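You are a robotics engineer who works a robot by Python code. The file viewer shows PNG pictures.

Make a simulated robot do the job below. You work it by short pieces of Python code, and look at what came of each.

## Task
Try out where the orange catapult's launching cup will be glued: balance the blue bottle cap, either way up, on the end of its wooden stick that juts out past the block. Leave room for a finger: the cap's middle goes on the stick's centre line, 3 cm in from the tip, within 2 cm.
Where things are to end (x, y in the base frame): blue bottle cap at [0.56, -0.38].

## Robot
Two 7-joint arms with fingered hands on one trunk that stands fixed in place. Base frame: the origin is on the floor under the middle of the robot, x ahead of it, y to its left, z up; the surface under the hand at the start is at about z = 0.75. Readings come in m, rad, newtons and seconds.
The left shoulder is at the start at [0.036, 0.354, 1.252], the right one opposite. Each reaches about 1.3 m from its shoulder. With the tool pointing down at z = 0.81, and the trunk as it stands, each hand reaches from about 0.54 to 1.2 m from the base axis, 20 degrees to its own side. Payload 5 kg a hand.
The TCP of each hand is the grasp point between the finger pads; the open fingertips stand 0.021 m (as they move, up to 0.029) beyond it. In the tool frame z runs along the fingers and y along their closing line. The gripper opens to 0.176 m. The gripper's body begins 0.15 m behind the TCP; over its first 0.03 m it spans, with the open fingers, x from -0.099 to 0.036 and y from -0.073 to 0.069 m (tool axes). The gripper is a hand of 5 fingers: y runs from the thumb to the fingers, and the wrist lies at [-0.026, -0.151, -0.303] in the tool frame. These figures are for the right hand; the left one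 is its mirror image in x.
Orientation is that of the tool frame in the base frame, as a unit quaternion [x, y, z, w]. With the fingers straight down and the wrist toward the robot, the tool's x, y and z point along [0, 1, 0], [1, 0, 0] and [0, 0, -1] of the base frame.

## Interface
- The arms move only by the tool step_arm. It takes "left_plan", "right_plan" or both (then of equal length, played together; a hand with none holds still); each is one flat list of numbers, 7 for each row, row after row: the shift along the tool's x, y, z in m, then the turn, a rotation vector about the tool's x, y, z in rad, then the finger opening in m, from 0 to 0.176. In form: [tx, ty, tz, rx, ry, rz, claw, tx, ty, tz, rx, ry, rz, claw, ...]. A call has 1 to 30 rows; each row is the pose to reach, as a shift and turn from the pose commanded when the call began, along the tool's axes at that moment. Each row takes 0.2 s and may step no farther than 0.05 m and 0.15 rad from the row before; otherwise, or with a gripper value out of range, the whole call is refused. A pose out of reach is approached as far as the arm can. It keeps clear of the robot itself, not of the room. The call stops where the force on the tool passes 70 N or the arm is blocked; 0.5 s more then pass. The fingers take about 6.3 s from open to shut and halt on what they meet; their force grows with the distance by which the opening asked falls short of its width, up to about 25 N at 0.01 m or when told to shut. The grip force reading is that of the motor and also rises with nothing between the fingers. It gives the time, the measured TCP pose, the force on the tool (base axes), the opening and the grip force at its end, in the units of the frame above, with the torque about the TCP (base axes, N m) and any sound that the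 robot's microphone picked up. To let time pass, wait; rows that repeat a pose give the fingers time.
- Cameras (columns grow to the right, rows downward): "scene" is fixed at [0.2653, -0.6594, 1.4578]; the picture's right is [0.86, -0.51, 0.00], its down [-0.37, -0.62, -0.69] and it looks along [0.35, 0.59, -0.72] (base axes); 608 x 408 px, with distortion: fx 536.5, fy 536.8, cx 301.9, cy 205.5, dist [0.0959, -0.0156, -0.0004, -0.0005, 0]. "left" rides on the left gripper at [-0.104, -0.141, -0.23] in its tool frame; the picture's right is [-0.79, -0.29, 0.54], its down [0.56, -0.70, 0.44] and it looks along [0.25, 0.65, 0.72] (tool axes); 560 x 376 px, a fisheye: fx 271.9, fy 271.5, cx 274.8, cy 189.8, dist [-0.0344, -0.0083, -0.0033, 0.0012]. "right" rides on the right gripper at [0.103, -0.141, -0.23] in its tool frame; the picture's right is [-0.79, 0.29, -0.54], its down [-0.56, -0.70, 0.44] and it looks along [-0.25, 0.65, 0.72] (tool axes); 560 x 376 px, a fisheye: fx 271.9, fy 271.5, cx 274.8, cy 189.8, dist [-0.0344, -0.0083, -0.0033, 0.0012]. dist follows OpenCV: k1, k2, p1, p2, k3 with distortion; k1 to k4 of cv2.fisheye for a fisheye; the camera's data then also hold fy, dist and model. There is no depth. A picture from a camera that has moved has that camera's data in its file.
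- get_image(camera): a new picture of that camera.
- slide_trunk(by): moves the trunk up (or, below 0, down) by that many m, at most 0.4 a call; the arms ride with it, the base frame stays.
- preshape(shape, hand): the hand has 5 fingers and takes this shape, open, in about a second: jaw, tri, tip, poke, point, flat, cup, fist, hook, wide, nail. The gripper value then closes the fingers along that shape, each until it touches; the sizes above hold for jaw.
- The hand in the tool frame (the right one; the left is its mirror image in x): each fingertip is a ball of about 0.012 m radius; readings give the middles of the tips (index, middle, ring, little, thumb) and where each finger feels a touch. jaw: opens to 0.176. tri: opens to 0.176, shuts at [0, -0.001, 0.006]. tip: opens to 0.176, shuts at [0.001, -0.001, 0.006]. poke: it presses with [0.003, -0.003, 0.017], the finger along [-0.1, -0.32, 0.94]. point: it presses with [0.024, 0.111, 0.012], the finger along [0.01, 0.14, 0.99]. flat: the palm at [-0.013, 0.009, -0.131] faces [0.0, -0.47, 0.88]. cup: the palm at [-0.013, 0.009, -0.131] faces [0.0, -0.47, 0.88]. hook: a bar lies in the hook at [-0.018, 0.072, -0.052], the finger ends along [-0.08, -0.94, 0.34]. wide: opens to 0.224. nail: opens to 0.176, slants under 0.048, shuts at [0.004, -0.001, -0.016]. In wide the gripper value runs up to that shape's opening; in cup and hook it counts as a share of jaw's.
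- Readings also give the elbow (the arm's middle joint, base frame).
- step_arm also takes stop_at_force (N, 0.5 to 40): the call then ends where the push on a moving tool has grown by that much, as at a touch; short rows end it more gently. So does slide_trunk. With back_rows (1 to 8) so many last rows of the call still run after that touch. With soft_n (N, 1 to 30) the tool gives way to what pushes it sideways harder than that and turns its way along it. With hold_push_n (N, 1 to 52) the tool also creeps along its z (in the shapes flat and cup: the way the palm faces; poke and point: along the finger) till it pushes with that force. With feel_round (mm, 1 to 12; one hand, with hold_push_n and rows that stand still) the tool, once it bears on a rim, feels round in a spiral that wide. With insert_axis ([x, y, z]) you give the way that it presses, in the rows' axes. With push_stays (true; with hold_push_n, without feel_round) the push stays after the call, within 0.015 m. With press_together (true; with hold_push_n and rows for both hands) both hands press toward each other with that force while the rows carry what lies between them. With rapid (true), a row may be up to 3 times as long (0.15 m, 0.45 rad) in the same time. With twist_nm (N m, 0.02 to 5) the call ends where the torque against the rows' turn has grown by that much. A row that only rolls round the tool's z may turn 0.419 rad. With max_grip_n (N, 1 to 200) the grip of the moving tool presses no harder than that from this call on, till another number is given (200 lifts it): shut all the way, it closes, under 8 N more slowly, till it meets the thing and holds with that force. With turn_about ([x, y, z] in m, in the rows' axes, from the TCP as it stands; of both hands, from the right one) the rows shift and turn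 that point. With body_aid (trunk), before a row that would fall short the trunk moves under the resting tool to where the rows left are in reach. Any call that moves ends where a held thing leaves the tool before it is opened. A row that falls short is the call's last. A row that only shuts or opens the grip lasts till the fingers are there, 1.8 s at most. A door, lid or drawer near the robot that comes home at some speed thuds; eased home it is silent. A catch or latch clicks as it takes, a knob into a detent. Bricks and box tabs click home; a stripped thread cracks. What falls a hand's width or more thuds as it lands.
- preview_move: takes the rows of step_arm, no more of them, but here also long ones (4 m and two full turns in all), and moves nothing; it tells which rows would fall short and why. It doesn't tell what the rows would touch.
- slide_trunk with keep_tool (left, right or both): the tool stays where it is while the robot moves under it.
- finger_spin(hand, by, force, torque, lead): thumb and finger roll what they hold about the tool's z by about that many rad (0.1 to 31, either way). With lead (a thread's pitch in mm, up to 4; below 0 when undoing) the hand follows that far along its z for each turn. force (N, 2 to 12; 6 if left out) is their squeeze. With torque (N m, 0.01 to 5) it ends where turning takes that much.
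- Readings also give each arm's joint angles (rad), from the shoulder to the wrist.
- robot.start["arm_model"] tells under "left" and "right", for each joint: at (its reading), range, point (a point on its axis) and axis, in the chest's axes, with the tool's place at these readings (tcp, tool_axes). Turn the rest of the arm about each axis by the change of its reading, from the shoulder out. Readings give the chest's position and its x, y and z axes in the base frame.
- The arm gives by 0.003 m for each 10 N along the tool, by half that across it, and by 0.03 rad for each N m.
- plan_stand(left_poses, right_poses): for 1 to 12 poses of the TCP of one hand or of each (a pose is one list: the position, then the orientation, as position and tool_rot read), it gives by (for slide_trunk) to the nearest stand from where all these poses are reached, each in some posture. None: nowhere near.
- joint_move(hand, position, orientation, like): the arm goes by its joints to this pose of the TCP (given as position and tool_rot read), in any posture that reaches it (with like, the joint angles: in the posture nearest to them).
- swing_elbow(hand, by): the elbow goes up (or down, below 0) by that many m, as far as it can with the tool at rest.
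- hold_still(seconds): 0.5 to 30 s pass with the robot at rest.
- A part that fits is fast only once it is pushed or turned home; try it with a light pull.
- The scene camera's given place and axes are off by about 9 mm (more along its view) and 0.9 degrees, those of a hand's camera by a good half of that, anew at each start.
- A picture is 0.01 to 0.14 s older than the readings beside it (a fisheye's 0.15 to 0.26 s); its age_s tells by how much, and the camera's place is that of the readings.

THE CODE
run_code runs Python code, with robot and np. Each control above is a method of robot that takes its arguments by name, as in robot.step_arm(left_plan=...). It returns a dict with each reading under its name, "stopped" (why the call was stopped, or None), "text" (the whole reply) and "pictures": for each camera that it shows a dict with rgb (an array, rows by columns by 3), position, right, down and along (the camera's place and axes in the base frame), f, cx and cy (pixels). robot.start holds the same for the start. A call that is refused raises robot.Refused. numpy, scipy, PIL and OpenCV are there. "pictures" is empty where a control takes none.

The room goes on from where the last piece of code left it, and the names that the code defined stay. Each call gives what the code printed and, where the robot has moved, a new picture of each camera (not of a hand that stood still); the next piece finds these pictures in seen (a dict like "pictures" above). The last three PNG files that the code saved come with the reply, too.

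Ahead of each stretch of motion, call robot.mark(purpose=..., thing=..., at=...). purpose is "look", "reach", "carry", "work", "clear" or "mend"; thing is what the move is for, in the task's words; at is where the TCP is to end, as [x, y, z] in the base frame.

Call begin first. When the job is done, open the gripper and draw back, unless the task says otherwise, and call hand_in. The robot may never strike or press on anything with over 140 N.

Request:
begin()

```text
The code runs in /workdir/runs/start0.
time_s: 0.0
left_position: [0.7564, -0.0959, 0.9615]
left_tool_rot: [0.707, 0.707, -0.001, 0.0]
left_contact_force: [0.0, 0.6, -0.3]
left_moment: [0.03, -0.01, 0.02]
left_grip_width: 0.1754
left_gripper_force: 0.0
left_shape: jaw
left_fingertips: [[-0.0108, 0.0996, 0.0063], [0.019, 0.0995, 0.0065], [0.0478, 0.1014, 0.0009], [0.0743, 0.098, -0.0323], [0.0001, -0.1011, 0.0036]]
left_joint angles: [0.958, -0.178, -0.761, 1.677, 0.04, -1.969, 0.792]
left_elbow: [0.4327, 0.2433, 0.9708]
right_position: [0.8882, -0.3548, 0.876]
right_tool_rot: [0.707, 0.707, 0.0, 0.001]
right_contact_force: [-0.5, -0.2, -0.4]
right_moment: [-0.02, 0.01, 0.01]
right_grip_width: 0.1758
right_gripper_force: 0.1
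right_shape: jaw
right_fingertips: [[0.0106, 0.1004, 0.0061], [-0.019, 0.1, 0.0072], [-0.0486, 0.1005, 0.0], [-0.0745, 0.0979, -0.0319], [-0.0004, -0.1002, 0.0041]]
right_joint angles: [0.85, 0.51, -0.489, 1.705, 0.506, -1.573, 0.49]
right_elbow: [0.3765, -0.5816, 0.9632]
trunk travel left (down, up): [-0.411, 0.39]
chest position: [0.0357, 0.0004, 1.2536]
chest axes: [[0.9969, 0.0, -0.0788], [0.0, 1.0, 0.0001], [0.0788, -0.0001, 0.9969]]
at 0 s; pictures: scene, right, left
```

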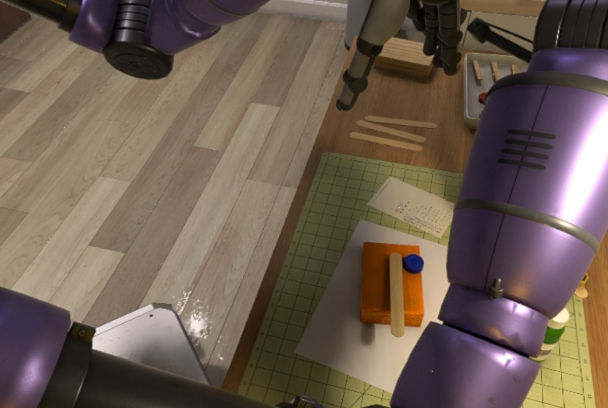

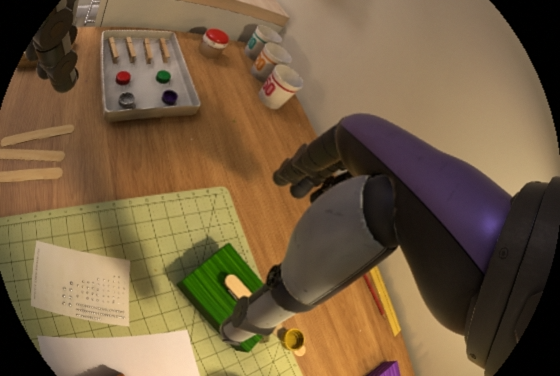

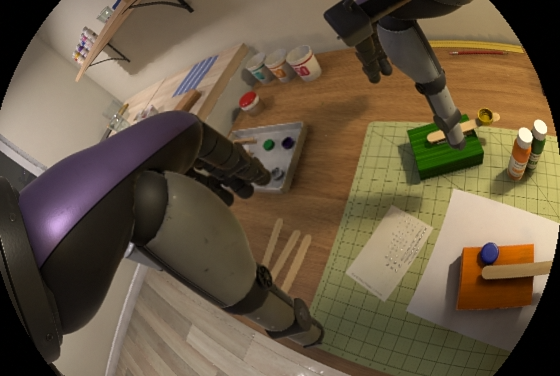

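```python
import cv2, numpy as np
from PIL import Image
S=robot.start
print(S.keys())
for k,p in S['pictures'].items():
    print(k,{a:(b if a!='rgb' else b.shape) for a,b in p.items()})
    Image.fromarray(p['rgb']).save(f'start_{k}.jpg')
def crop(p,box,s,name):
    im=Image.fromarray(p['rgb']).crop(box)
    im=im.resize((im.width*s,im.height*s),Image.BICUBIC); im.save(name)
crop(S['pictures']['scene'],(340,220,460,360),7,'a.png')
crop(S['pictures']['left'],(440,220,560,330),8,'b.png')
crop(S['pictures']['right'],(0,0,560,376),2,'c.png')
print(S['arm_model'])
```

```text
dict_keys(['stopped', 'text', 'time_s', 'left_position', 'left_tool_rot', 'left_contact_force', 'left_moment', 'left_grip_width', 'left_gripper_force', 'left_shape', 'left_fingertips', 'left_joint angles', 'left_elbow', 'right_position', 'right_tool_rot', 'right_contact_force', 'right_moment', 'right_grip_width', 'right_gripper_force', 'right_shape', 'right_fingertips', 'right_joint angles', 'right_elbow', 'trunk travel left (down, up)', 'chest position', 'chest axes', 'pictures', 'arm_model'])
scene {'position': array([ 0.2653, -0.6594,  1.4578]), 'right': array([ 0.8592, -0.5117,  0.    ]), 'down': array([-0.3701, -0.6215, -0.6905]), 'along': array([ 0.3533,  0.5932, -0.7233]), 'f': 536.5, 'cx': 301.9, 'cy': 205.5, 'fy': 536.8, 'dist': array([ 0.0959, -0.0156, -0.0004, -0.0005,  0.    ]), 'model': 'radial', 'age_s': 0.061, 'rgb': (408, 608, 3)}
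right {'position': array([ 0.7468, -0.2517,  1.1058]), 'right': array([ 0.2871, -0.7901,  0.5416]), 'down': array([-0.7033, -0.5577, -0.4408]), 'along': array([ 0.6504, -0.2543, -0.7158]), 'f': 271.9, 'cx': 274.8, 'cy': 189.8, 'fy': 271.5, 'dist': array([-0.0344, -0.0083, -0.0033,  0.0012]), 'model': 'fisheye', 'age_s': 0.177, 'rgb': (376, 560, 3)}
left {'position': array([ 0.6157, -0.1988,  1.1922]), 'right': array([-0.287 , -0.7921, -0.5386]), 'down': array([-0.7042,  0.5557, -0.4421]), 'along': array([ 0.6494,  0.2523, -0.7173]), 'f': 271.9, 'cx': 274.8, 'cy': 189.8, 'fy': 271.5, 'dist': array([-0.0344, -0.0083, -0.0033,  0.0012]), 'model': 'fisheye', 'age_s': 0.196, 'rgb': (376, 560, 3)}
{'left': {'at': [0.95888, -0.17767, -0.76009, 1.67744, 0.03962, -1.96856, 0.79238], 'range': [[-1.15192, 2.96706], [-0.40143, 2.56563], [-2.56563, 2.56563], [0.03491, 2.51327], [-2.86234, 2.86234], [-2.00713, 2.00713], [-3.00197, 3.00197]], 'point': [[0.0019, 0.2685, -0.0006], [0.0019, 0.3542, -0.0006], [0.1237, 0.3277, -0.0835], [0.4194, 0.2411, -0.2524], [0.4826, 0.1353, -0.1634], [0.5511, -0.0701, 0.0631], [0.5881, -0.0701, 0.0224]], 'axis': [[0.0, -1.0, 0.0001], [0.5625, 0.0, 0.8268], [-0.8138, 0.1767, 0.5537], [-0.4935, -0.7134, -0.4976], [-0.2186, 0.6555, -0.7229], [-0.5265, -0.703, -0.4782], [-0.6727, 0.0005, 0.7399]], 'slides': [False, False, False, False, False, False, False], 'tcp': [0.729, -0.0966, -0.2244], 'tool_axes': [[-0.0004, 1.0, -0.0011], [0.9958, 0.0006, 0.092], [0.092, -0.0011, -0.9958]]}, 'right': {'at': [0.85015, 0.50894, -0.48922, 1.70588, 0.50632, -1.57289, 0.49114], 'range': [[-1.15192, 2.96706], [-0.40143, 2.56563], [-2.56563, 2.56563], [0.03491, 2.51327], [-2.86234, 2.86234], [-2.00713, 2.00713], [-3.00197, 3.00197]], 'point': [[0.0019, -0.2683, -0.0005],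 [0.0019, -0.354, -0.0005], [0.1014, -0.427, -0.0854], [0.361, -0.5822, -0.2642], [0.4848, -0.5283, -0.1946], [0.6887, -0.3803, -0.0083], [0.7258, -0.3803, -0.0489]], 'axis': [[0.0, -1.0, 0.0001], [-0.649, 0.0, -0.7608], [0.6644, -0.4872, -0.5667], [-0.0223, -0.7708, 0.6366], [0.6507, 0.4723, 0.5946], [0.3487, -0.8814, 0.3186], [0.6732, -0.0009, -0.7394]], 'slides': [False, False, False, False, False, False, False], 'tcp': [0.8669, -0.3544, -0.2957], 'tool_axes': [[0.0, 1.0, -0.0012], [0.9957, 0.0001, 0.0927], [0.0927, -0.0012, -0.9957]]}}
at 0 s; pictures: a.png, b.png, c.png
```

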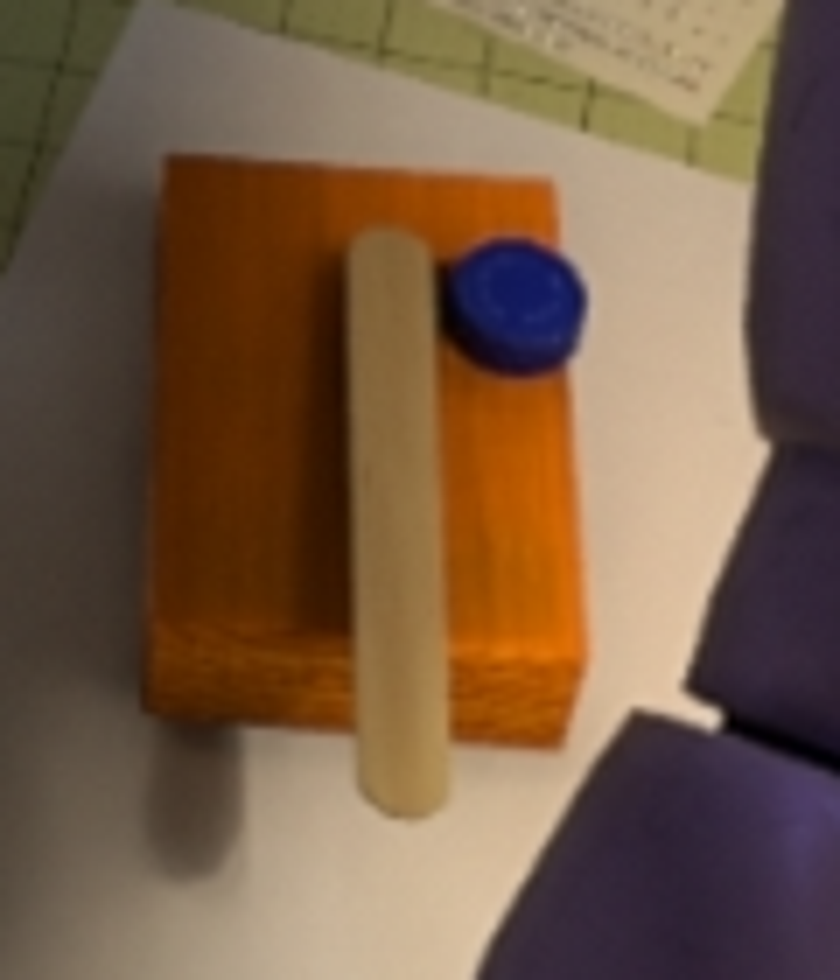

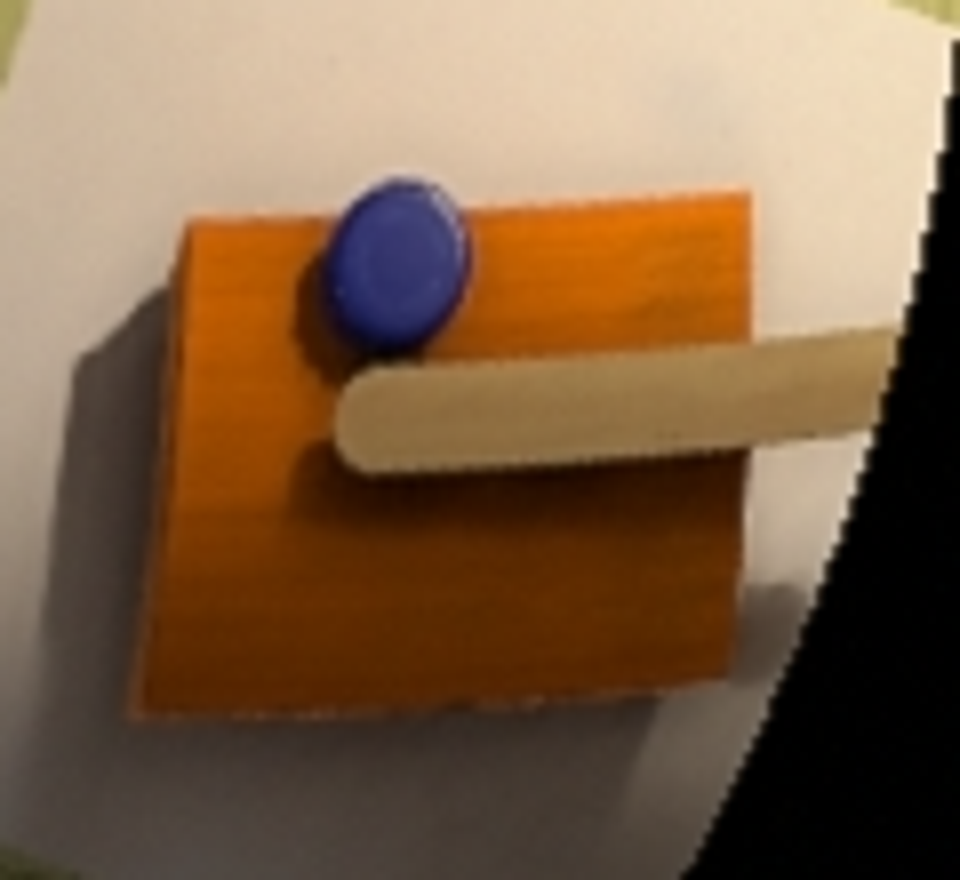

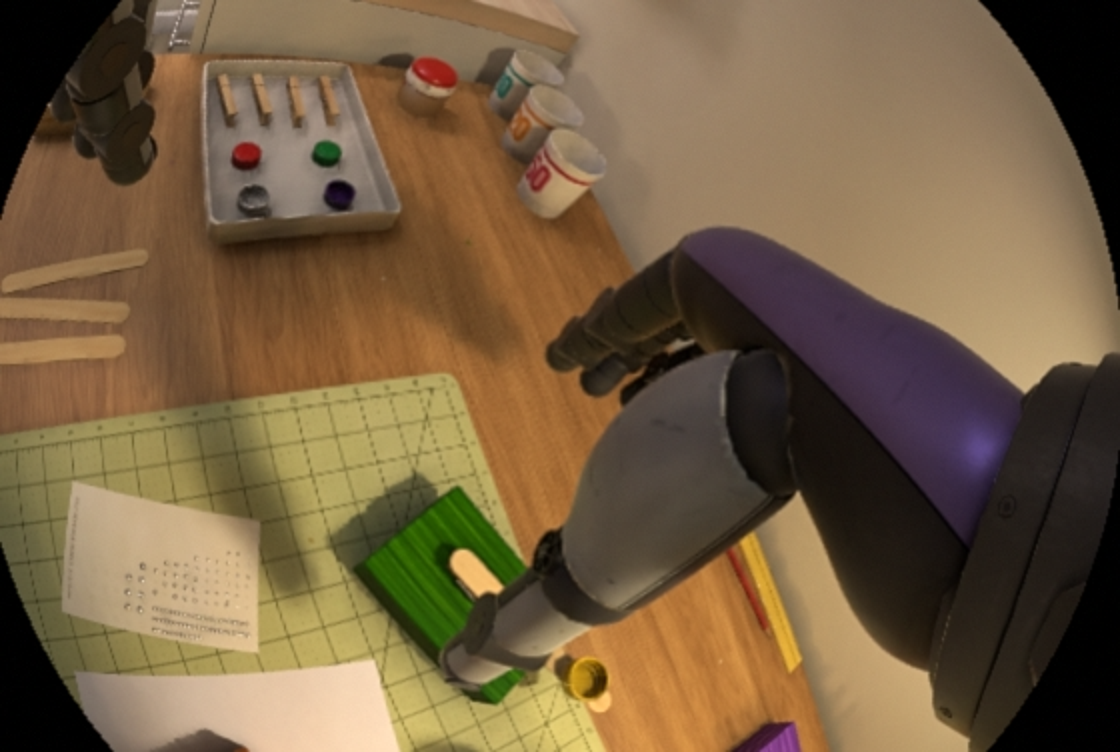

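```python
from scipy.spatial.transform import Rotation as Rot
def K(p): return np.array([[p['f'],0,p['cx']],[0,p['fy'],p['cy']],[0,0,1.]])
def Rc(p): return np.stack([p['right'],p['down'],p['along']],1)
def ray(p,uv):
    uv=np.array(uv,float).reshape(1,1,2)
    if p['model']=='fisheye': n=cv2.fisheye.undistortPoints(uv,K(p),np.array(p['dist'],float))
    else: n=cv2.undistortPoints(uv,K(p),np.array(p['dist'],float))
    d=Rc(p)@np.array([n[0,0,0],n[0,0,1],1.]); return np.array(p['position']),d/np.linalg.norm(d)
def proj(p,X):
    X=np.atleast_2d(X); c=((X-p['position'])@Rc(p)).reshape(-1,1,3)
    if p['model']=='fisheye': u,_=cv2.fisheye.projectPoints(c,np.zeros(3),np.zeros(3),K(p),np.array(p['dist'],float))
    else: u,_=cv2.projectPoints(c,np.zeros(3),np.zeros(3),K(p),np.array(p['dist'],float))
    return u.reshape(-1,2)
def onz(p,uv,z):
    o,d=ray(p,uv); return o+d*(z-o[2])/d[2]
def tri(*obs):
    A=np.zeros((3,3));b=np.zeros(3);rs=[]
    for p,uv in obs:
        o,d=ray(p,uv);M=np.eye(3)-np.outer(d,d);A+=M;b+=M@o;rs.append((o,M))
    X=np.linalg.solve(A,b);return X,[np.linalg.norm(M@(X-o)) for o,M in rs]
sc=S['pictures']['scene'];lf=S['pictures']['left'];rt=S['pictures']['right']
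A=lambda x,y:(340+x/7-.5,220+y/7-.5)
B=lambda x,y:(440+x/8-.5,220+y/8-.5)
np.set_printoptions(precision=4,suppress=True)
pairs={'FL':(A(165,156),B(135,718)),'FR':(A(553,181),B(191,220)),'NR':(A(588,655),B(750,189)),'NL':(A(146,620),B(730,680)),'cap':(A(518,293),B(402,258)),'stick far':(A(390,226),B(334,420))}
for k,(a,b) in pairs.items():
    print(k,*tri((sc,a),(lf,b)))
for z in (.75,.76): print(z,onz(sc,A(143,712),z),onz(sc,A(563,748),z))
for z in (.78,.79,.8,.81,.82,.83): print(z,onz(sc,A(405,819),z))
crop(sc,(280,100,500,400),4,'a.png')
crop(lf,(300,90,560,376),4,'b.png')
```

```text
FL [ 0.6163 -0.2389  0.8098] [np.float64(0.009474313236020519), np.float64(0.009474313236020698)]
FR [ 0.6854 -0.2901  0.8088] [np.float64(0.009060827141831188), np.float64(0.009060827141830992)]
NR [ 0.6142 -0.3882  0.8084] [np.float64(0.008469792351125882), np.float64(0.008469792351125854)]
NL [ 0.5437 -0.3371  0.8105] [np.float64(0.007974255399140465), np.float64(0.007974255399140411)]
cap [ 0.6526 -0.3165  0.8199] [np.float64(0.008627416304452467), np.float64(0.008627416304452558)]
stick far [ 0.6378 -0.2902  0.8245] [np.float64(0.009039321695260873), np.float64(0.009039321695260706)]
0.75 [ 0.5629 -0.3306  0.75  ] [ 0.6348 -0.3828  0.75  ]
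0.76 [ 0.5587 -0.3352  0.76  ] [ 0.6296 -0.3867  0.76  ]
0.78 [ 0.5815 -0.3912  0.78  ]
0.79 [ 0.5768 -0.3951  0.79  ]
0.8 [ 0.5721 -0.3991  0.8   ]
0.81 [ 0.5675 -0.403   0.81  ]
0.82 [ 0.5628 -0.407   0.82  ]
0.83 [ 0.5581 -0.411   0.83  ]
at 0 s; pictures: a.png, b.png
```

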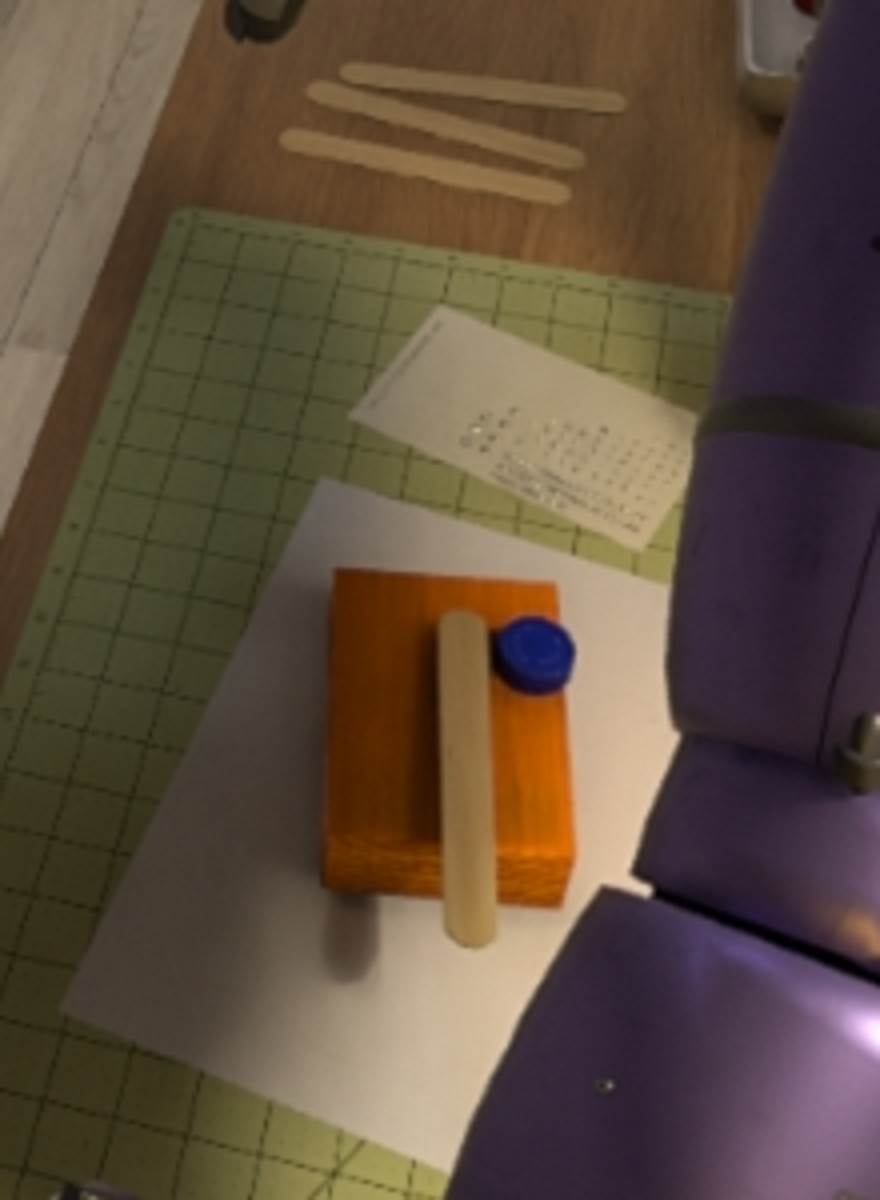

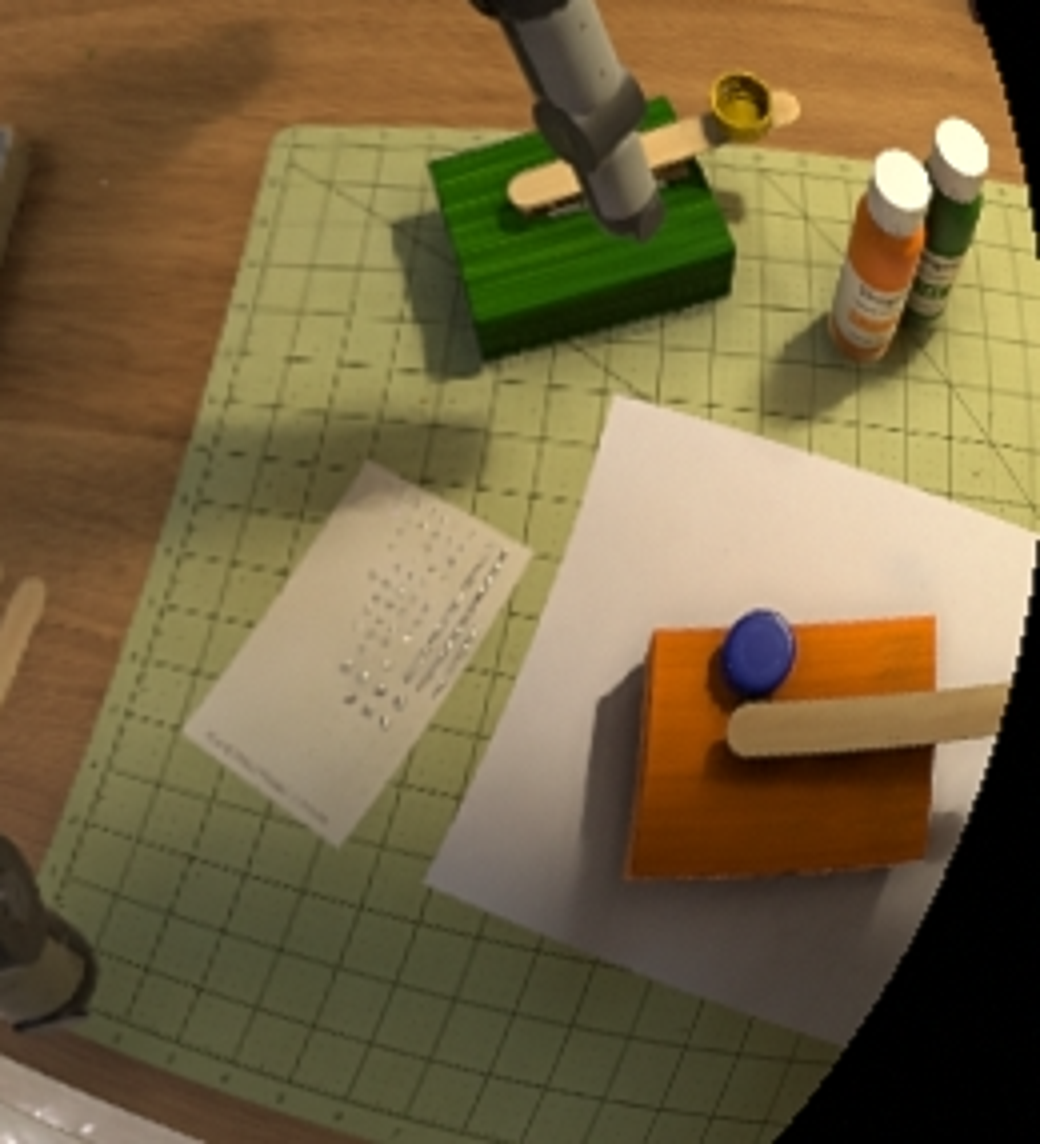

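```python
def avg(cam,n=6):
    ps=[robot.get_image(camera=cam)['pictures'][cam] for i in range(n)]
    p=dict(ps[0]); p['rgb']=np.clip(np.mean([q['rgb'].astype(float) for q in ps],0)+.5,0,255).astype(np.uint8); return p
sc0,lf0,rt0=avg('scene'),avg('left'),avg('right')
def top(p,z,x0,x1,y0,y1,res):
    xs=np.arange(x1,x0,-res);ys=np.arange(y1,y0,-res)
    X,Y=np.meshgrid(xs,ys,indexing='ij')
    P=np.stack([X.ravel(),Y.ravel(),np.full(X.size,z)],1)
    u=proj(p,P).reshape(X.shape+(2,)).astype(np.float32)
    return cv2.remap(p['rgb'],u[...,0],u[...,1],cv2.INTER_CUBIC)
for p,n in ((sc0,'a'),(lf0,'b'),(rt0,'c')):
    Image.fromarray(top(p,.752,.35,1.1,-.7,.1,.0008)).save(n+'.png')
    print(p['position'],p['along'])
```

```text
[ 0.2653 -0.6594  1.4578] [ 0.3533  0.5932 -0.7233]
[ 0.6157 -0.1988  1.1922] [ 0.6494  0.2523 -0.7173]
[ 0.7468 -0.2517  1.1058] [ 0.6504 -0.2543 -0.7158]
at 0 s; pictures: a.png, b.png, c.png
```

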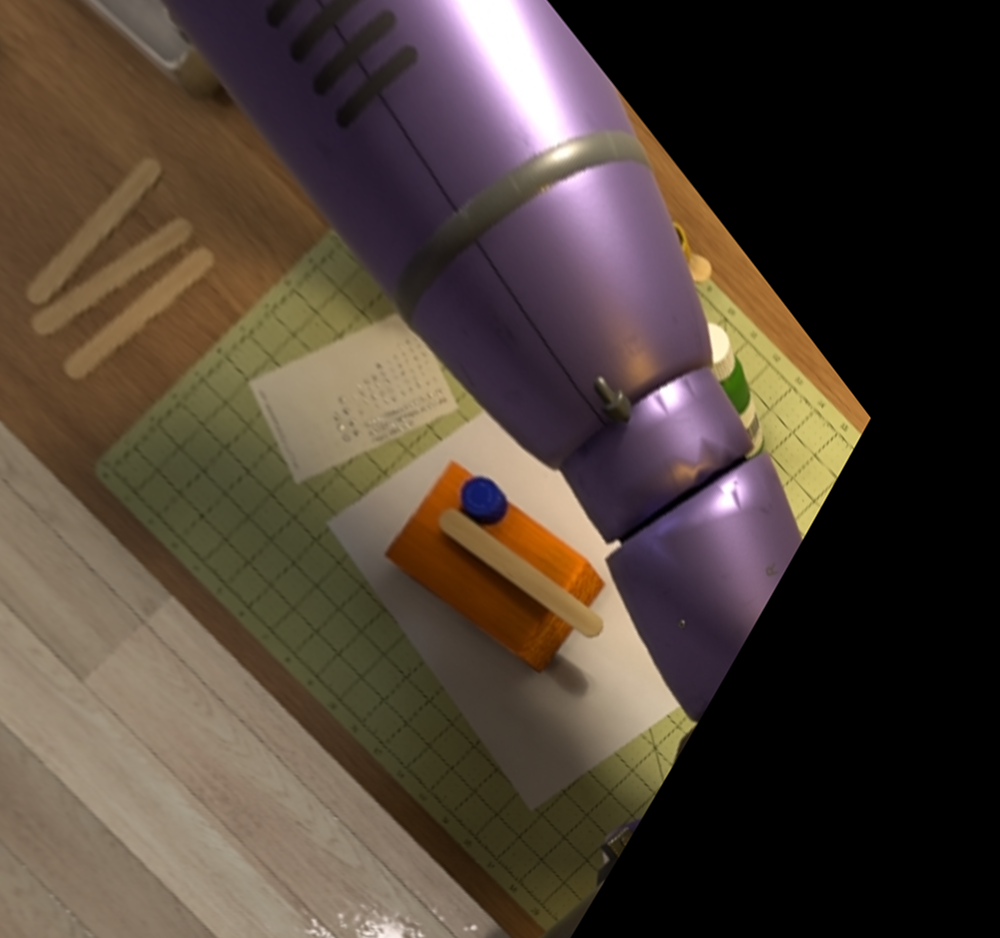

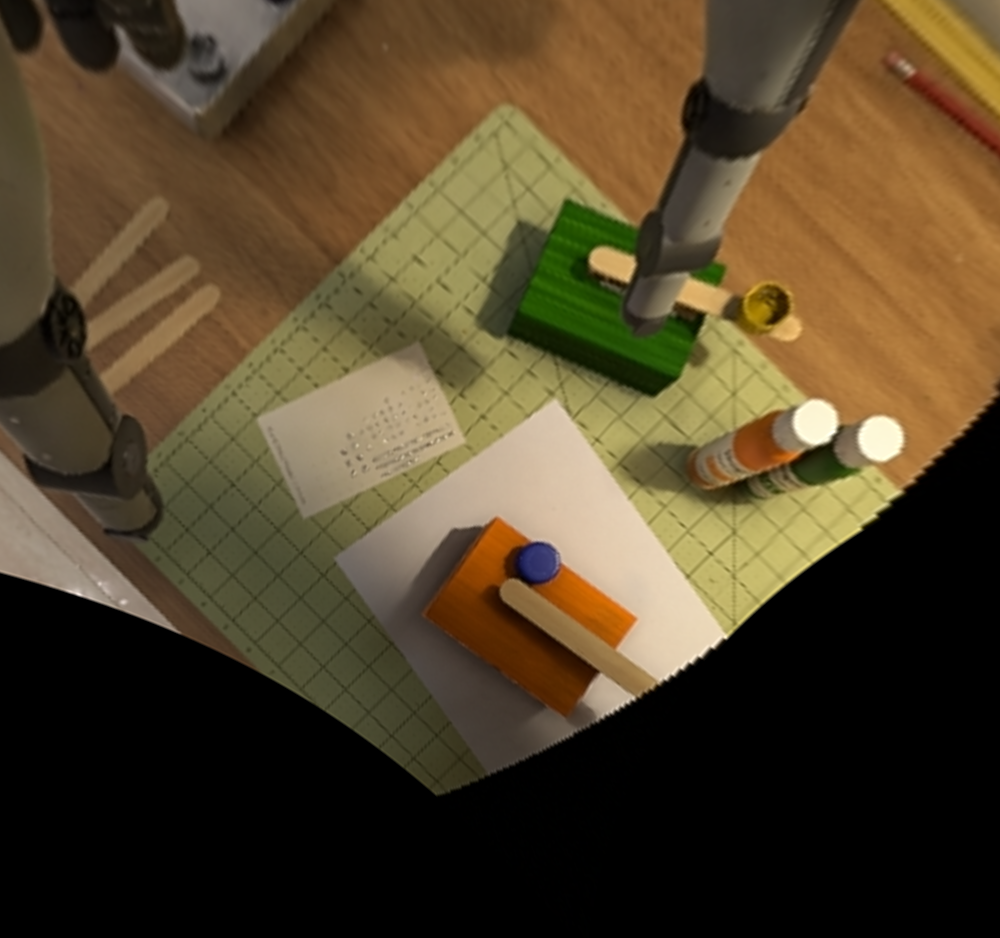

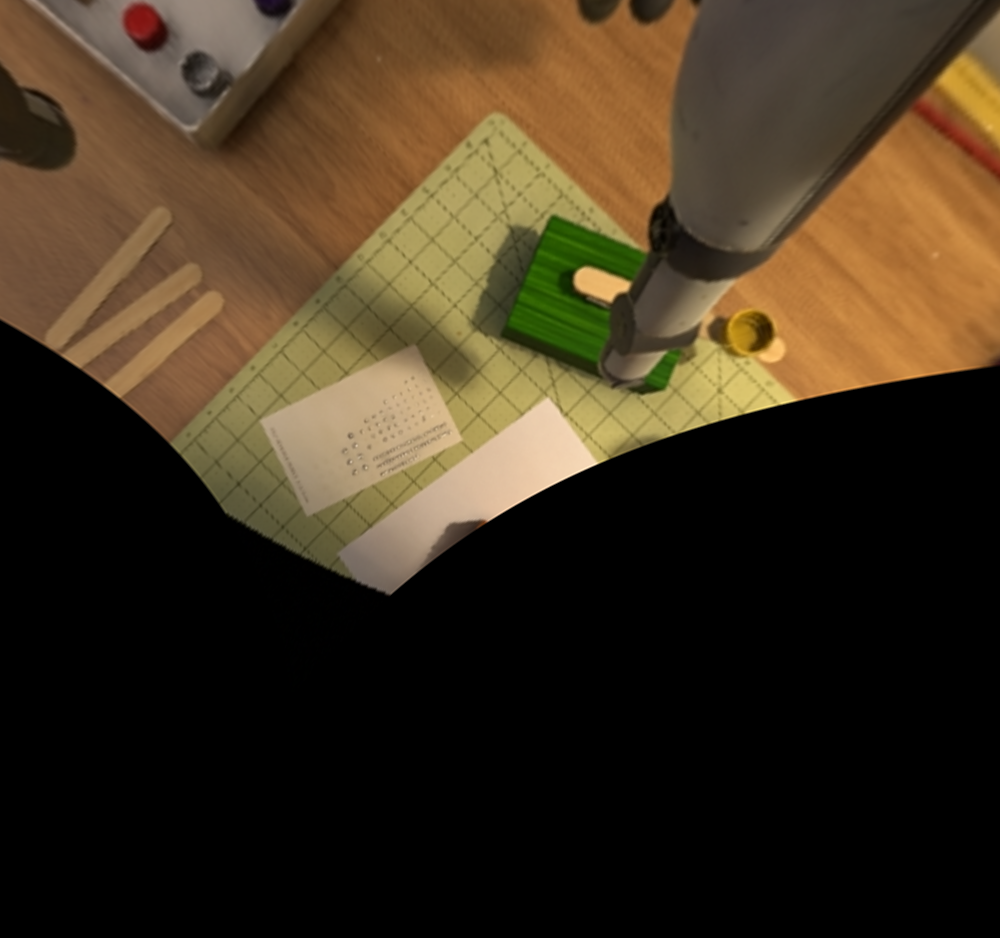

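```python
from scipy.optimize import least_squares
def T(p,c,r): return proj(p,np.array([1.1-r*.0008,.1-c*.0008,.752]))[0]
views={'sc0':('scene',sc0),'lf0':('left',lf0),'rt0':('right',rt0)}
obs={}
def add(n,v,uv): obs.setdefault(n,{})[v]=np.array(uv,float)
tb={'card1':((249,381),(258,419),(261,421)),'card2':((297,483),(305,517),(309,515)),'card3':((458,407),(466,442),(462,439)),'card4':(None,(418,342),(415,345)),
'pap1':((328,524),(336,557),(338,553)),'pap2':(None,(556,399),(548,398)),'st1':((156,160),(164,199),(167,208)),'st2':((189,223),(197,260),(200,267)),'st3':((211,253),(217,288),(221,295))}
for n,t in tb.items():
    for v,c in zip(('sc0','lf0','rt0'),t):
        if c: add('t_'+n,v,T(views[v][1],*c))
add('t_mat','lf0',T(lf0,506,103));add('t_mat','rt0',T(rt0,496,112))
add('g1','lf0',T(lf0,567,199));add('g1','rt0',T(rt0,552,215))
add('g2','lf0',T(lf0,509,333))
add('ycap','lf0',T(lf0,768,306));add('ycap','rt0',T(rt0,751,333))
add('gtip','lf0',T(lf0,802,332));add('gtip','rt0',T(rt0,786,353));add('gtip','sc0',T(sc0,711,273))
del obs['g2']
for k,(a,b) in pairs.items():
    n=('b_' if len(k)==2 else '')+k
    add(n,'sc0',a);add(n,'lf0',b)
def corr(p,e):
    q=dict(p);R=Rc(p);q['position']=p['position']+R@e[:3]
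    R2=R@Rot.from_rotvec(e[3:]).as_matrix();q['right'],q['down'],q['along']=R2.T;return q
cams=['scene','left','right'];sig={'scene':(.007,.010),'left':(.0035,.006),'right':(.0035,.006)}
known=[]
def BA(verbose=True):
    names=[n for n in obs if len(obs[n])>1]
    x0=np.concatenate([np.zeros(18),[.752,.79]]+[tri(*[(views[v][1],u) for v,u in obs[n].items()])[0] for n in names])
    def res(x,show=False):
        E={c:x[6*i:6*i+6] for i,c in enumerate(cams)};r=[]
        V={v:corr(p,E[c]) for v,(c,p) in views.items()}
        for c in cams: r+=list(E[c][:3]/sig[c][0]/np.array([1,1,1.5]))+list(E[c][3:]/sig[c][1])
        r.append((x[18]-.752)/.005)
        for i,n in enumerate(names):
            X=x[20+3*i:23+3*i];ee=[]
            for v,u in obs[n].items():
                e=proj(V[v],X)[0]-u;r+=list(e/.5);ee.append(round(np.linalg.norm(e),2))
            if n[:2]=='t_': r.append((X[2]-x[18])/.001)
            if n[:2]=='b_': r.append((X[2]-x[19])/.0003)
            if show: print(n,X,*ee)
        for v,X,u,s in known:
            e=proj(V[v],X)[0]-u;r+=list(e/s)
            if show: print('known',v,e)
        return np.array(r)
    s=least_squares(res,x0,x_scale=.005,loss='soft_l1',f_scale=2)
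    x=s.x;res(x,verbose)
    E={c:x[6*i:6*i+6] for i,c in enumerate(cams)}
    print(E,x[18:20],s.cost)
    C=np.linalg.inv(s.jac.T@s.jac);i=names.index('cap');print('cap sd',np.sqrt(np.diag(C))[20+3*i:23+3*i])
    return E,{n:x[20+3*i:23+3*i] for i,n in enumerate(names)}
E,P=BA()
for z in (.79,.8,.81,.82): print(onz(corr(sc0,E['scene']),A(405,819),z))
def tips(r,h):
    R=Rot.from_quat(r[h+'_tool_rot']).as_matrix();return np.array(r[h+'_position'])+np.array(r[h+'_fingertips'])@R.T
def show(p,box,s,name,balls=(),pts=(),lines=(),gain=1):
    im=Image.fromarray(p['rgb']).crop(box);im=np.array(im.resize((im.width*s,im.height*s),Image.BICUBIC))
    im=(255*(im/255.)**(1/gain)).astype(np.uint8)
    f=lambda u:tuple(int(round(a)) for a in (u-np.array(box[:2])+.5)*s)
    lines=list(lines)
    for b in balls:
        d=b-p['position'];d/=np.linalg.norm(d);a=np.cross(d,[0,0,1]);a/=np.linalg.norm(a);c=np.cross(d,a)
        lines.append(np.array([b+.012*(a*np.cos(t)+c*np.sin(t)) for t in np.linspace(0,2*np.pi,30)]))
    for L in lines:
        u=proj(p,L)
        for a,b in zip(u[:-1],u[1:]): cv2.line(im,f(a),f(b),(0,255,255),1,cv2.LINE_AA)
    for X in pts: cv2.circle(im,f(proj(p,X)[0]),3,(255,0,0),-1)
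    Image.fromarray(im).save(name)
bl=np.vstack([tips(S,'left'),tips(S,'right')])
show(corr(sc0,E['scene']),(320,0,480,130),6,'a.png',bl,gain=1.5)
show(corr(rt0,E['right']),(30,50,340,360),3,'b.png',bl,gain=1.5)
show(corr(lf0,E['left']),(220,50,480,360),3,'c.png',bl,gain=1.5)
```

```text
t_card1 [ 0.7647 -0.1053  0.7541] 0.63 0.09 0.28
t_card2 [ 0.6876 -0.1428  0.7535] 0.4 0.36 0.4
t_card3 [ 0.7482 -0.2683  0.7533] 0.28 0.41 0.19
t_card4 [ 0.8251 -0.2305  0.7535] 0.23 0.16
t_pap1 [ 0.6564 -0.1667  0.7532] 0.46 0.34 0.1
t_pap2 [ 0.7812 -0.3382  0.7535] 0.16 0.12
t_st1 [ 0.9377 -0.0303  0.7534] 0.11 0.25 0.15
t_st2 [ 0.8895 -0.0565  0.7534] 0.12 0.12 0.15
t_st3 [ 0.867  -0.073   0.7532] 0.29 0.36 0.13
t_mat [ 1.0133 -0.2979  0.7535] 0.15 0.11
g1 [ 0.9103 -0.333   0.7911] 0.18 0.12
ycap [ 0.8151 -0.4521  0.8259] 0.07 0.05
gtip [ 0.8042 -0.4837  0.8141] 0.07 0.06 0.02
b_FL [ 0.6124 -0.2328  0.7898] 0.9 0.63
b_FR [ 0.6833 -0.2847  0.7899] 0.1 0.08
b_NR [ 0.6116 -0.3853  0.7899] 0.1 0.13
b_NL [ 0.539  -0.3342  0.7899] 0.33 0.32
cap [ 0.6501 -0.312   0.8017] 0.14 0.13
stick far [ 0.6349 -0.2853  0.8052] 0.19 0.17
{'scene': array([-0.0049,  0.0052, -0.0008, -0.0069, -0.0142, -0.0031]), 'left': array([ 0.0025,  0.0018,  0.0079, -0.0032, -0.0048, -0.002 ]), 'right': array([ 0.0025, -0.0035, -0.0051, -0.0043,  0.0024,  0.0065])} [0.7535 0.7899] 13.15906265093319
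cap sd [0.0036 0.0032 0.0041]
[ 0.5571 -0.3964  0.79  ]
[ 0.5527 -0.4004  0.8   ]
[ 0.5482 -0.4044  0.81  ]
[ 0.5437 -0.4084  0.82  ]
at 0 s; pictures: a.png, b.png, c.png
```

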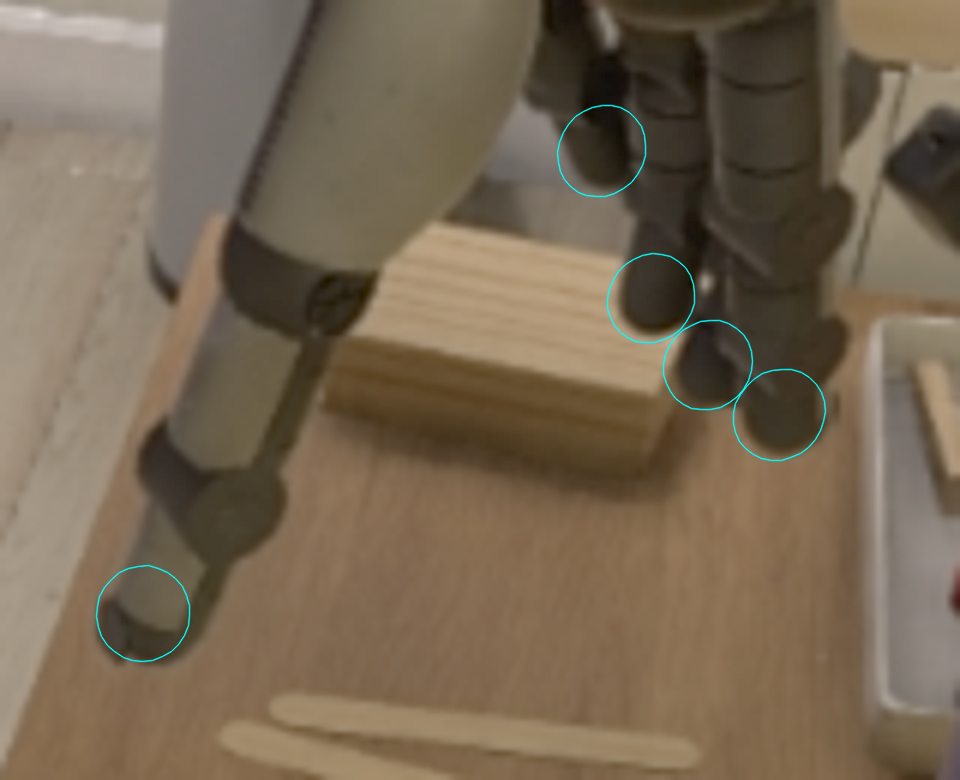

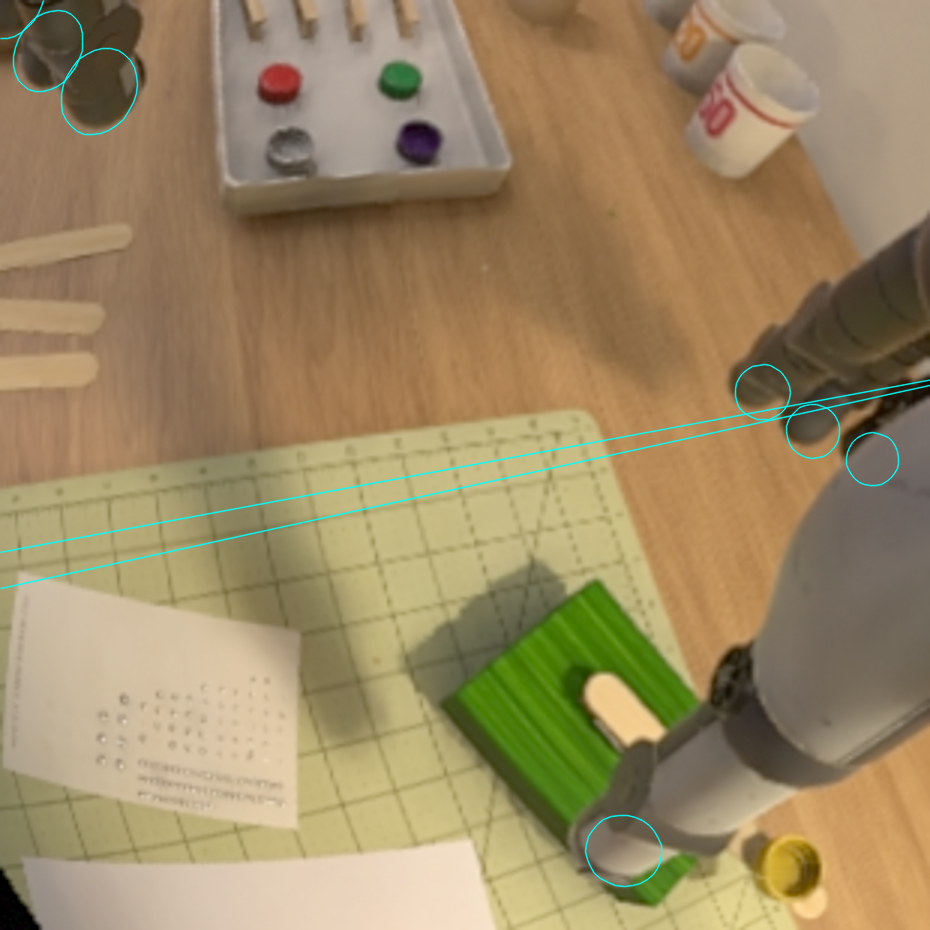

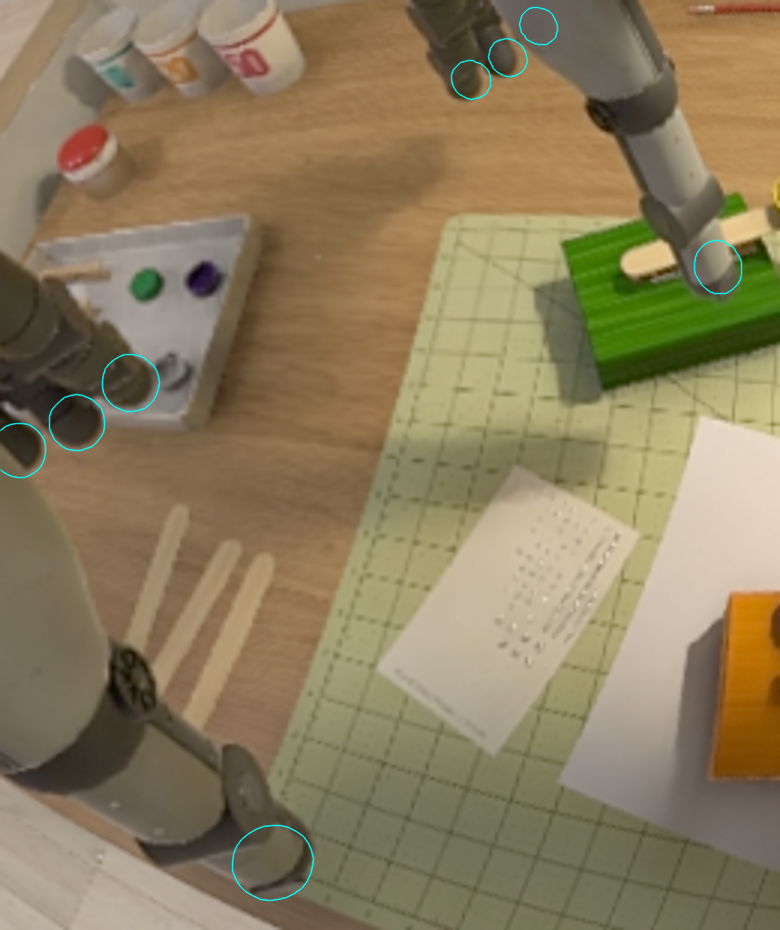

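```python
tl,tr=tips(S,'left'),tips(S,'right')
def C(box,s,x,y): return np.array([box[0]+x/s-.5,box[1]+y/s-.5])
known[:]=[('sc0',tl[1],C((320,0),6,712,366),1.5),('sc0',tl[2],C((320,0),6,654,298),1.5),('sc0',tl[0],C((320,0),6,785,413),1.5),
('rt0',tr[1],C((30,50),3,806,422),1.5),('rt0',tr[0],C((30,50),3,754,385),1.5),('rt0',tl[0],C((30,50),3,100,92),2),
('lf0',tr[0],C((220,50),3,466,82),1.5),('lf0',tr[1],C((220,50),3,502,60),1.5),('lf0',tl[0],C((220,50),3,127,381),1.5),('lf0',tl[1],C((220,50),3,75,421),1.5)]
E,P=BA()
l=corr(lf0,E['left']);s_=corr(sc0,E['scene'])
print('bottle base',onz(l,T(lf0,708,470),.753),'green top',tri((l,T(lf0,880,438)),(s_,T(sc0,712,338))))
def Ryaw(a):
    y=np.array([np.cos(a),np.sin(a),0]);z=np.array([0,0,-1.]);return np.stack([np.cross(y,z),y,z],1)
cur=[np.array(S['right_position']),Rot.from_quat(S['right_tool_rot']).as_matrix()]
def rows(poses,base=None):
    p0,R0=base or cur;out=[]
    for p,R,g in poses: out+=list(R0.T@(np.array(p)-p0))+list(Rot.from_matrix(R0.T@R).as_rotvec())+[g]
    return [float(a) for a in out]
yaw=np.radians(54.3)
print(robot.preview_move(right_plan=rows([([.78,-.34,.91],Ryaw(.6),.1),([.65,-.312,.86],Ryaw(yaw),.048),([.65,-.312,.785],Ryaw(yaw),.048),([.65,-.312,.84],Ryaw(yaw),.048),([.564,-.382,.84],Ryaw(yaw),.048),([.564,-.382,.805],Ryaw(yaw),.048),([.564,-.382,.92],Ryaw(yaw),.048)]))['text'])
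for a in (54,20,0,-36):
    q=list(Rot.from_matrix(Ryaw(np.radians(a))).as_quat())
    print(a,robot.plan_stand(right_poses=[[.564,-.382,.805]+q,[.564,-.382,.9]+q])['text'])
```

```text
t_card1 [ 0.7617 -0.1072  0.7557] 0.61 0.12 0.26
t_card2 [ 0.6844 -0.1446  0.7551] 0.37 0.35 0.36
t_card3 [ 0.7449 -0.2704  0.755 ] 0.27 0.41 0.16
t_card4 [ 0.8221 -0.2327  0.7551] 0.24 0.17
t_pap1 [ 0.6531 -0.1685  0.7548] 0.43 0.36 0.09
t_pap2 [ 0.7779 -0.3406  0.7552] 0.17 0.13
t_st1 [ 0.9351 -0.0324  0.755 ] 0.06 0.28 0.17
t_st2 [ 0.8868 -0.0585  0.755 ] 0.16 0.15 0.2
t_st3 [ 0.8642 -0.075   0.7548] 0.31 0.33 0.14
t_mat [ 1.0104 -0.3006  0.7551] 0.11 0.08
g1 [ 0.9071 -0.3356  0.7929] 0.14 0.1
ycap [ 0.8117 -0.4546  0.828 ] 0.05 0.03
gtip [ 0.8006 -0.4861  0.8164] 0.08 0.09 0.04
b_FL [ 0.6089 -0.2347  0.7917] 0.94 0.66
b_FR [ 0.6799 -0.2868  0.7918] 0.09 0.07
b_NR [ 0.6079 -0.3874  0.7918] 0.13 0.16
b_NL [ 0.5354 -0.3361  0.7919] 0.31 0.31
cap [ 0.6466 -0.314   0.8036] 0.14 0.13
stick far [ 0.6314 -0.2872  0.8071] 0.19 0.17
known sc0 [-0.2174 -0.2279]
known sc0 [-0.0169  0.0268]
known sc0 [-0.5611  0.1839]
known rt0 [0.2962 0.8459]
known rt0 [0.8995 0.2907]
known rt0 [ 0.3008 -1.1841]
known lf0 [-0.0142 -0.0854]
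known lf0 [ 0.1922 -0.147 ]
known lf0 [0.1794 0.5186]
known lf0 [-0.1238  0.2586]
{'scene': array([-0.0085,  0.0057, -0.0051, -0.0076, -0.0125, -0.003 ]), 'left': array([ 0.0032,  0.0023,  0.0037, -0.0021, -0.0032, -0.0016]), 'right': array([ 0.0047, -0.0015, -0.0082, -0.0064,  0.0026,  0.0073])} [0.7551 0.7918] 14.968027383828197
cap sd [0.0016 0.0017 0.0034]
bottle base [ 0.7233 -0.4613  0.753 ] green top (array([ 0.7174, -0.499 ,  0.8609]), [np.float64(0.001711434600463374), np.float64(0.0017114346004633307)])
every row is in reach
right fingertips at the last pose, as now bent (base frame): [[0.612, -0.294, 0.916], [0.636, -0.312, 0.915], [0.66, -0.328, 0.922], [0.681, -0.346, 0.954], [0.504, -0.464, 0.918]]
54 by: 0.0
20 by: 0.0
0 by: 0.0
-36 by: 0.0
at 0 s; pictures: scene
```

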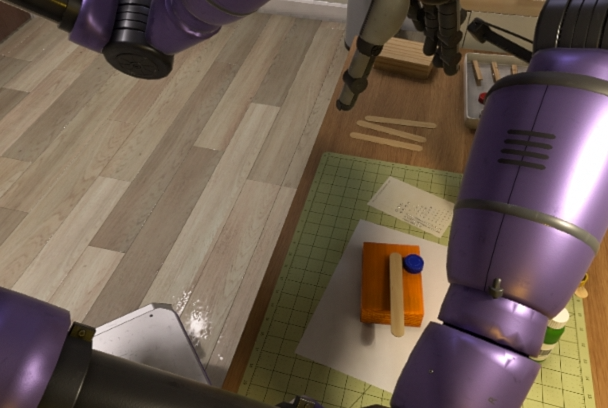

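```python
goal=np.array([.647,-.314,.835])
robot.mark(purpose='reach',thing='blue bottle cap',at=[float(a) for a in goal])
r=robot.preshape(shape='nail',hand='right');print(r['text'])
p0=cur[0].copy();N=23;ps=[]
ss=lambda t:t*t*(3-2*t)
for i in range(1,N+1):
    t=i/N;s=ss(t)
    c1=p0+np.array([-.03,.005,.045]);c2=goal+np.array([0,0,.12])
    p=(1-s)**3*p0+3*(1-s)**2*s*c1+3*(1-s)*s*s*c2+s**3*goal
    ps.append((p,Ryaw(yaw*ss(min(1,t*1.15))),max(.044,.176-.132*t*1.3)))
pv=robot.preview_move(right_plan=rows(ps));print(pv['text'])
if 'every row' in pv['text']:
    r=robot.step_arm(right_plan=rows(ps));print(r['text']);cur=[ps[-1][0],ps[-1][1]]
```

```text
time_s: 0.9
left_position: [0.7562, -0.0958, 0.9613]
left_tool_rot: [0.707, 0.707, -0.001, 0.0]
left_contact_force: [-0.9, -0.3, 0.0]
left_moment: [0.01, -0.04, -0.02]
left_grip_width: 0.1754
left_gripper_force: 0.1
left_shape: jaw
left_fingertips: [[-0.0108, 0.0996, 0.0063], [0.019, 0.0995, 0.0065], [0.0478, 0.1014, 0.0009], [0.0743, 0.098, -0.0323], [0.0001, -0.1011, 0.0036]]
left_joint angles: [0.958, -0.178, -0.759, 1.677, 0.04, -1.969, 0.792]
left_elbow: [0.4327, 0.2433, 0.9708]
right_position: [0.8878, -0.3552, 0.8764]
right_tool_rot: [0.708, 0.707, -0.001, 0.001]
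right_contact_force: [-0.9, 0.1, 1.2]
right_moment: [-0.07, 0.0, -0.02]
right_grip_width: 0.1684
right_gripper_force: 0.0
right_shape: nail
right_fingertips: [[0.0009, 0.1001, 0.0044], [-0.0159, -0.006, -0.075], [-0.0442, -0.0116, -0.0929], [-0.0639, -0.0165, -0.0984], [-0.0004, -0.1002, 0.0041]]
right_joint angles: [0.852, 0.51, -0.49, 1.707, 0.504, -1.576, 0.492]
right_elbow: [0.3765, -0.5816, 0.9632]
trunk travel left (down, up): [-0.411, 0.39]
chest position: [0.0355, 0.0004, 1.2536]
chest axes: [[0.9969, 0.0, -0.0787], [0.0, 1.0, 0.0001], [0.0787, -0.0001, 0.9969]]
every row is in reach
right fingertips at the last pose, as now bent (base frame): [[0.703, -0.232, 0.832], [0.654, -0.329, 0.913], [0.674, -0.349, 0.931], [0.688, -0.364, 0.939], [0.586, -0.396, 0.833]]
time_s: 6.5
left_position: [0.7563, -0.0958, 0.9612]
left_tool_rot: [0.707, 0.707, -0.001, 0.0]
left_contact_force: [0.3, -0.3, -0.6]
left_moment: [-0.01, -0.01, 0.01]
left_grip_width: 0.1754
left_gripper_force: 0.0
left_shape: jaw
left_fingertips: [[-0.0108, 0.0996, 0.0063], [0.019, 0.0995, 0.0065], [0.0478, 0.1014, 0.0009], [0.0743, 0.098, -0.0323], [0.0001, -0.1011, 0.0036]]
left_joint angles: [0.958, -0.178, -0.759, 1.677, 0.04, -1.967, 0.792]
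left_elbow: [0.4308, 0.2396, 0.9715]
right_position: [0.6466, -0.3145, 0.837]
right_tool_rot: [0.307, 0.952, -0.001, 0.0]
right_contact_force: [0.0, -0.1, 0.8]
right_moment: [-0.02, -0.04, 0.03]
right_grip_width: 0.0453
right_gripper_force: 0.0
right_shape: nail
right_fingertips: [[0.0027, 0.0356, -0.0138], [-0.0157, -0.0076, -0.0827], [-0.0443, -0.0122, -0.0966], [-0.0645, -0.0139, -0.1082], [0.0023, -0.0358, -0.0167]]
right_joint angles: [0.52, 0.761, -0.346, 2.089, 1.152, -1.459, -0.225]
right_elbow: [0.229, -0.6899, 0.9353]
right joints allow a turn about the tool's z of: [1.396, -3.142]
trunk travel left (down, up): [-0.411, 0.39]
chest position: [0.0354, 0.0004, 1.2541]
chest axes: [[0.9969, 0.0, -0.0783], [0.0, 1.0, 0.0001], [0.0783, -0.0001, 0.9969]]
at 7 s; pictures: scene, right
```

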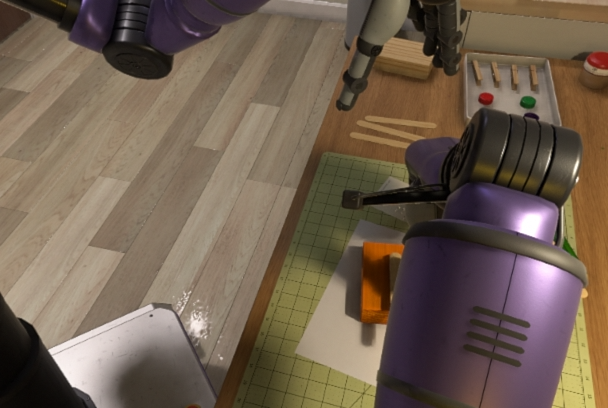

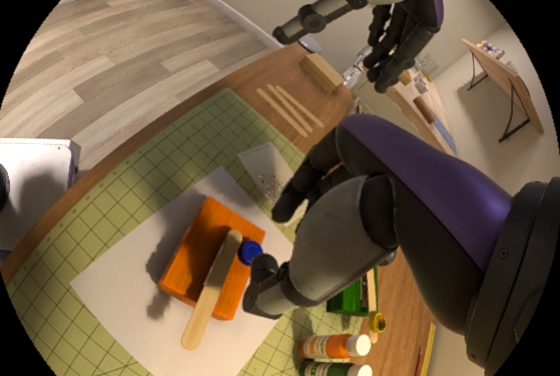

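```python
r1=r
rt1,lf1=avg('right'),avg('left')
bl=tips(r1,'right')[[0,4]]
show(corr(rt1,E['right']),(150,180,310,360),6,'a.png',bl,gain=1.4)
show(corr(lf1,E['left']),(410,190,560,330),7,'b.png',bl,gain=1.4)
Image.fromarray(top(rt1,.752,.35,1.1,-.7,.1,.0008)).save('c.png')
print(rt1['position'],r1['right_position'],r1['right_tool_rot'])
```

```text
[ 0.4825 -0.3681  1.0672] [0.6466, -0.3145, 0.837] [0.307, 0.952, -0.001, 0.0]
at 7 s; pictures: a.png, b.png, c.png
```

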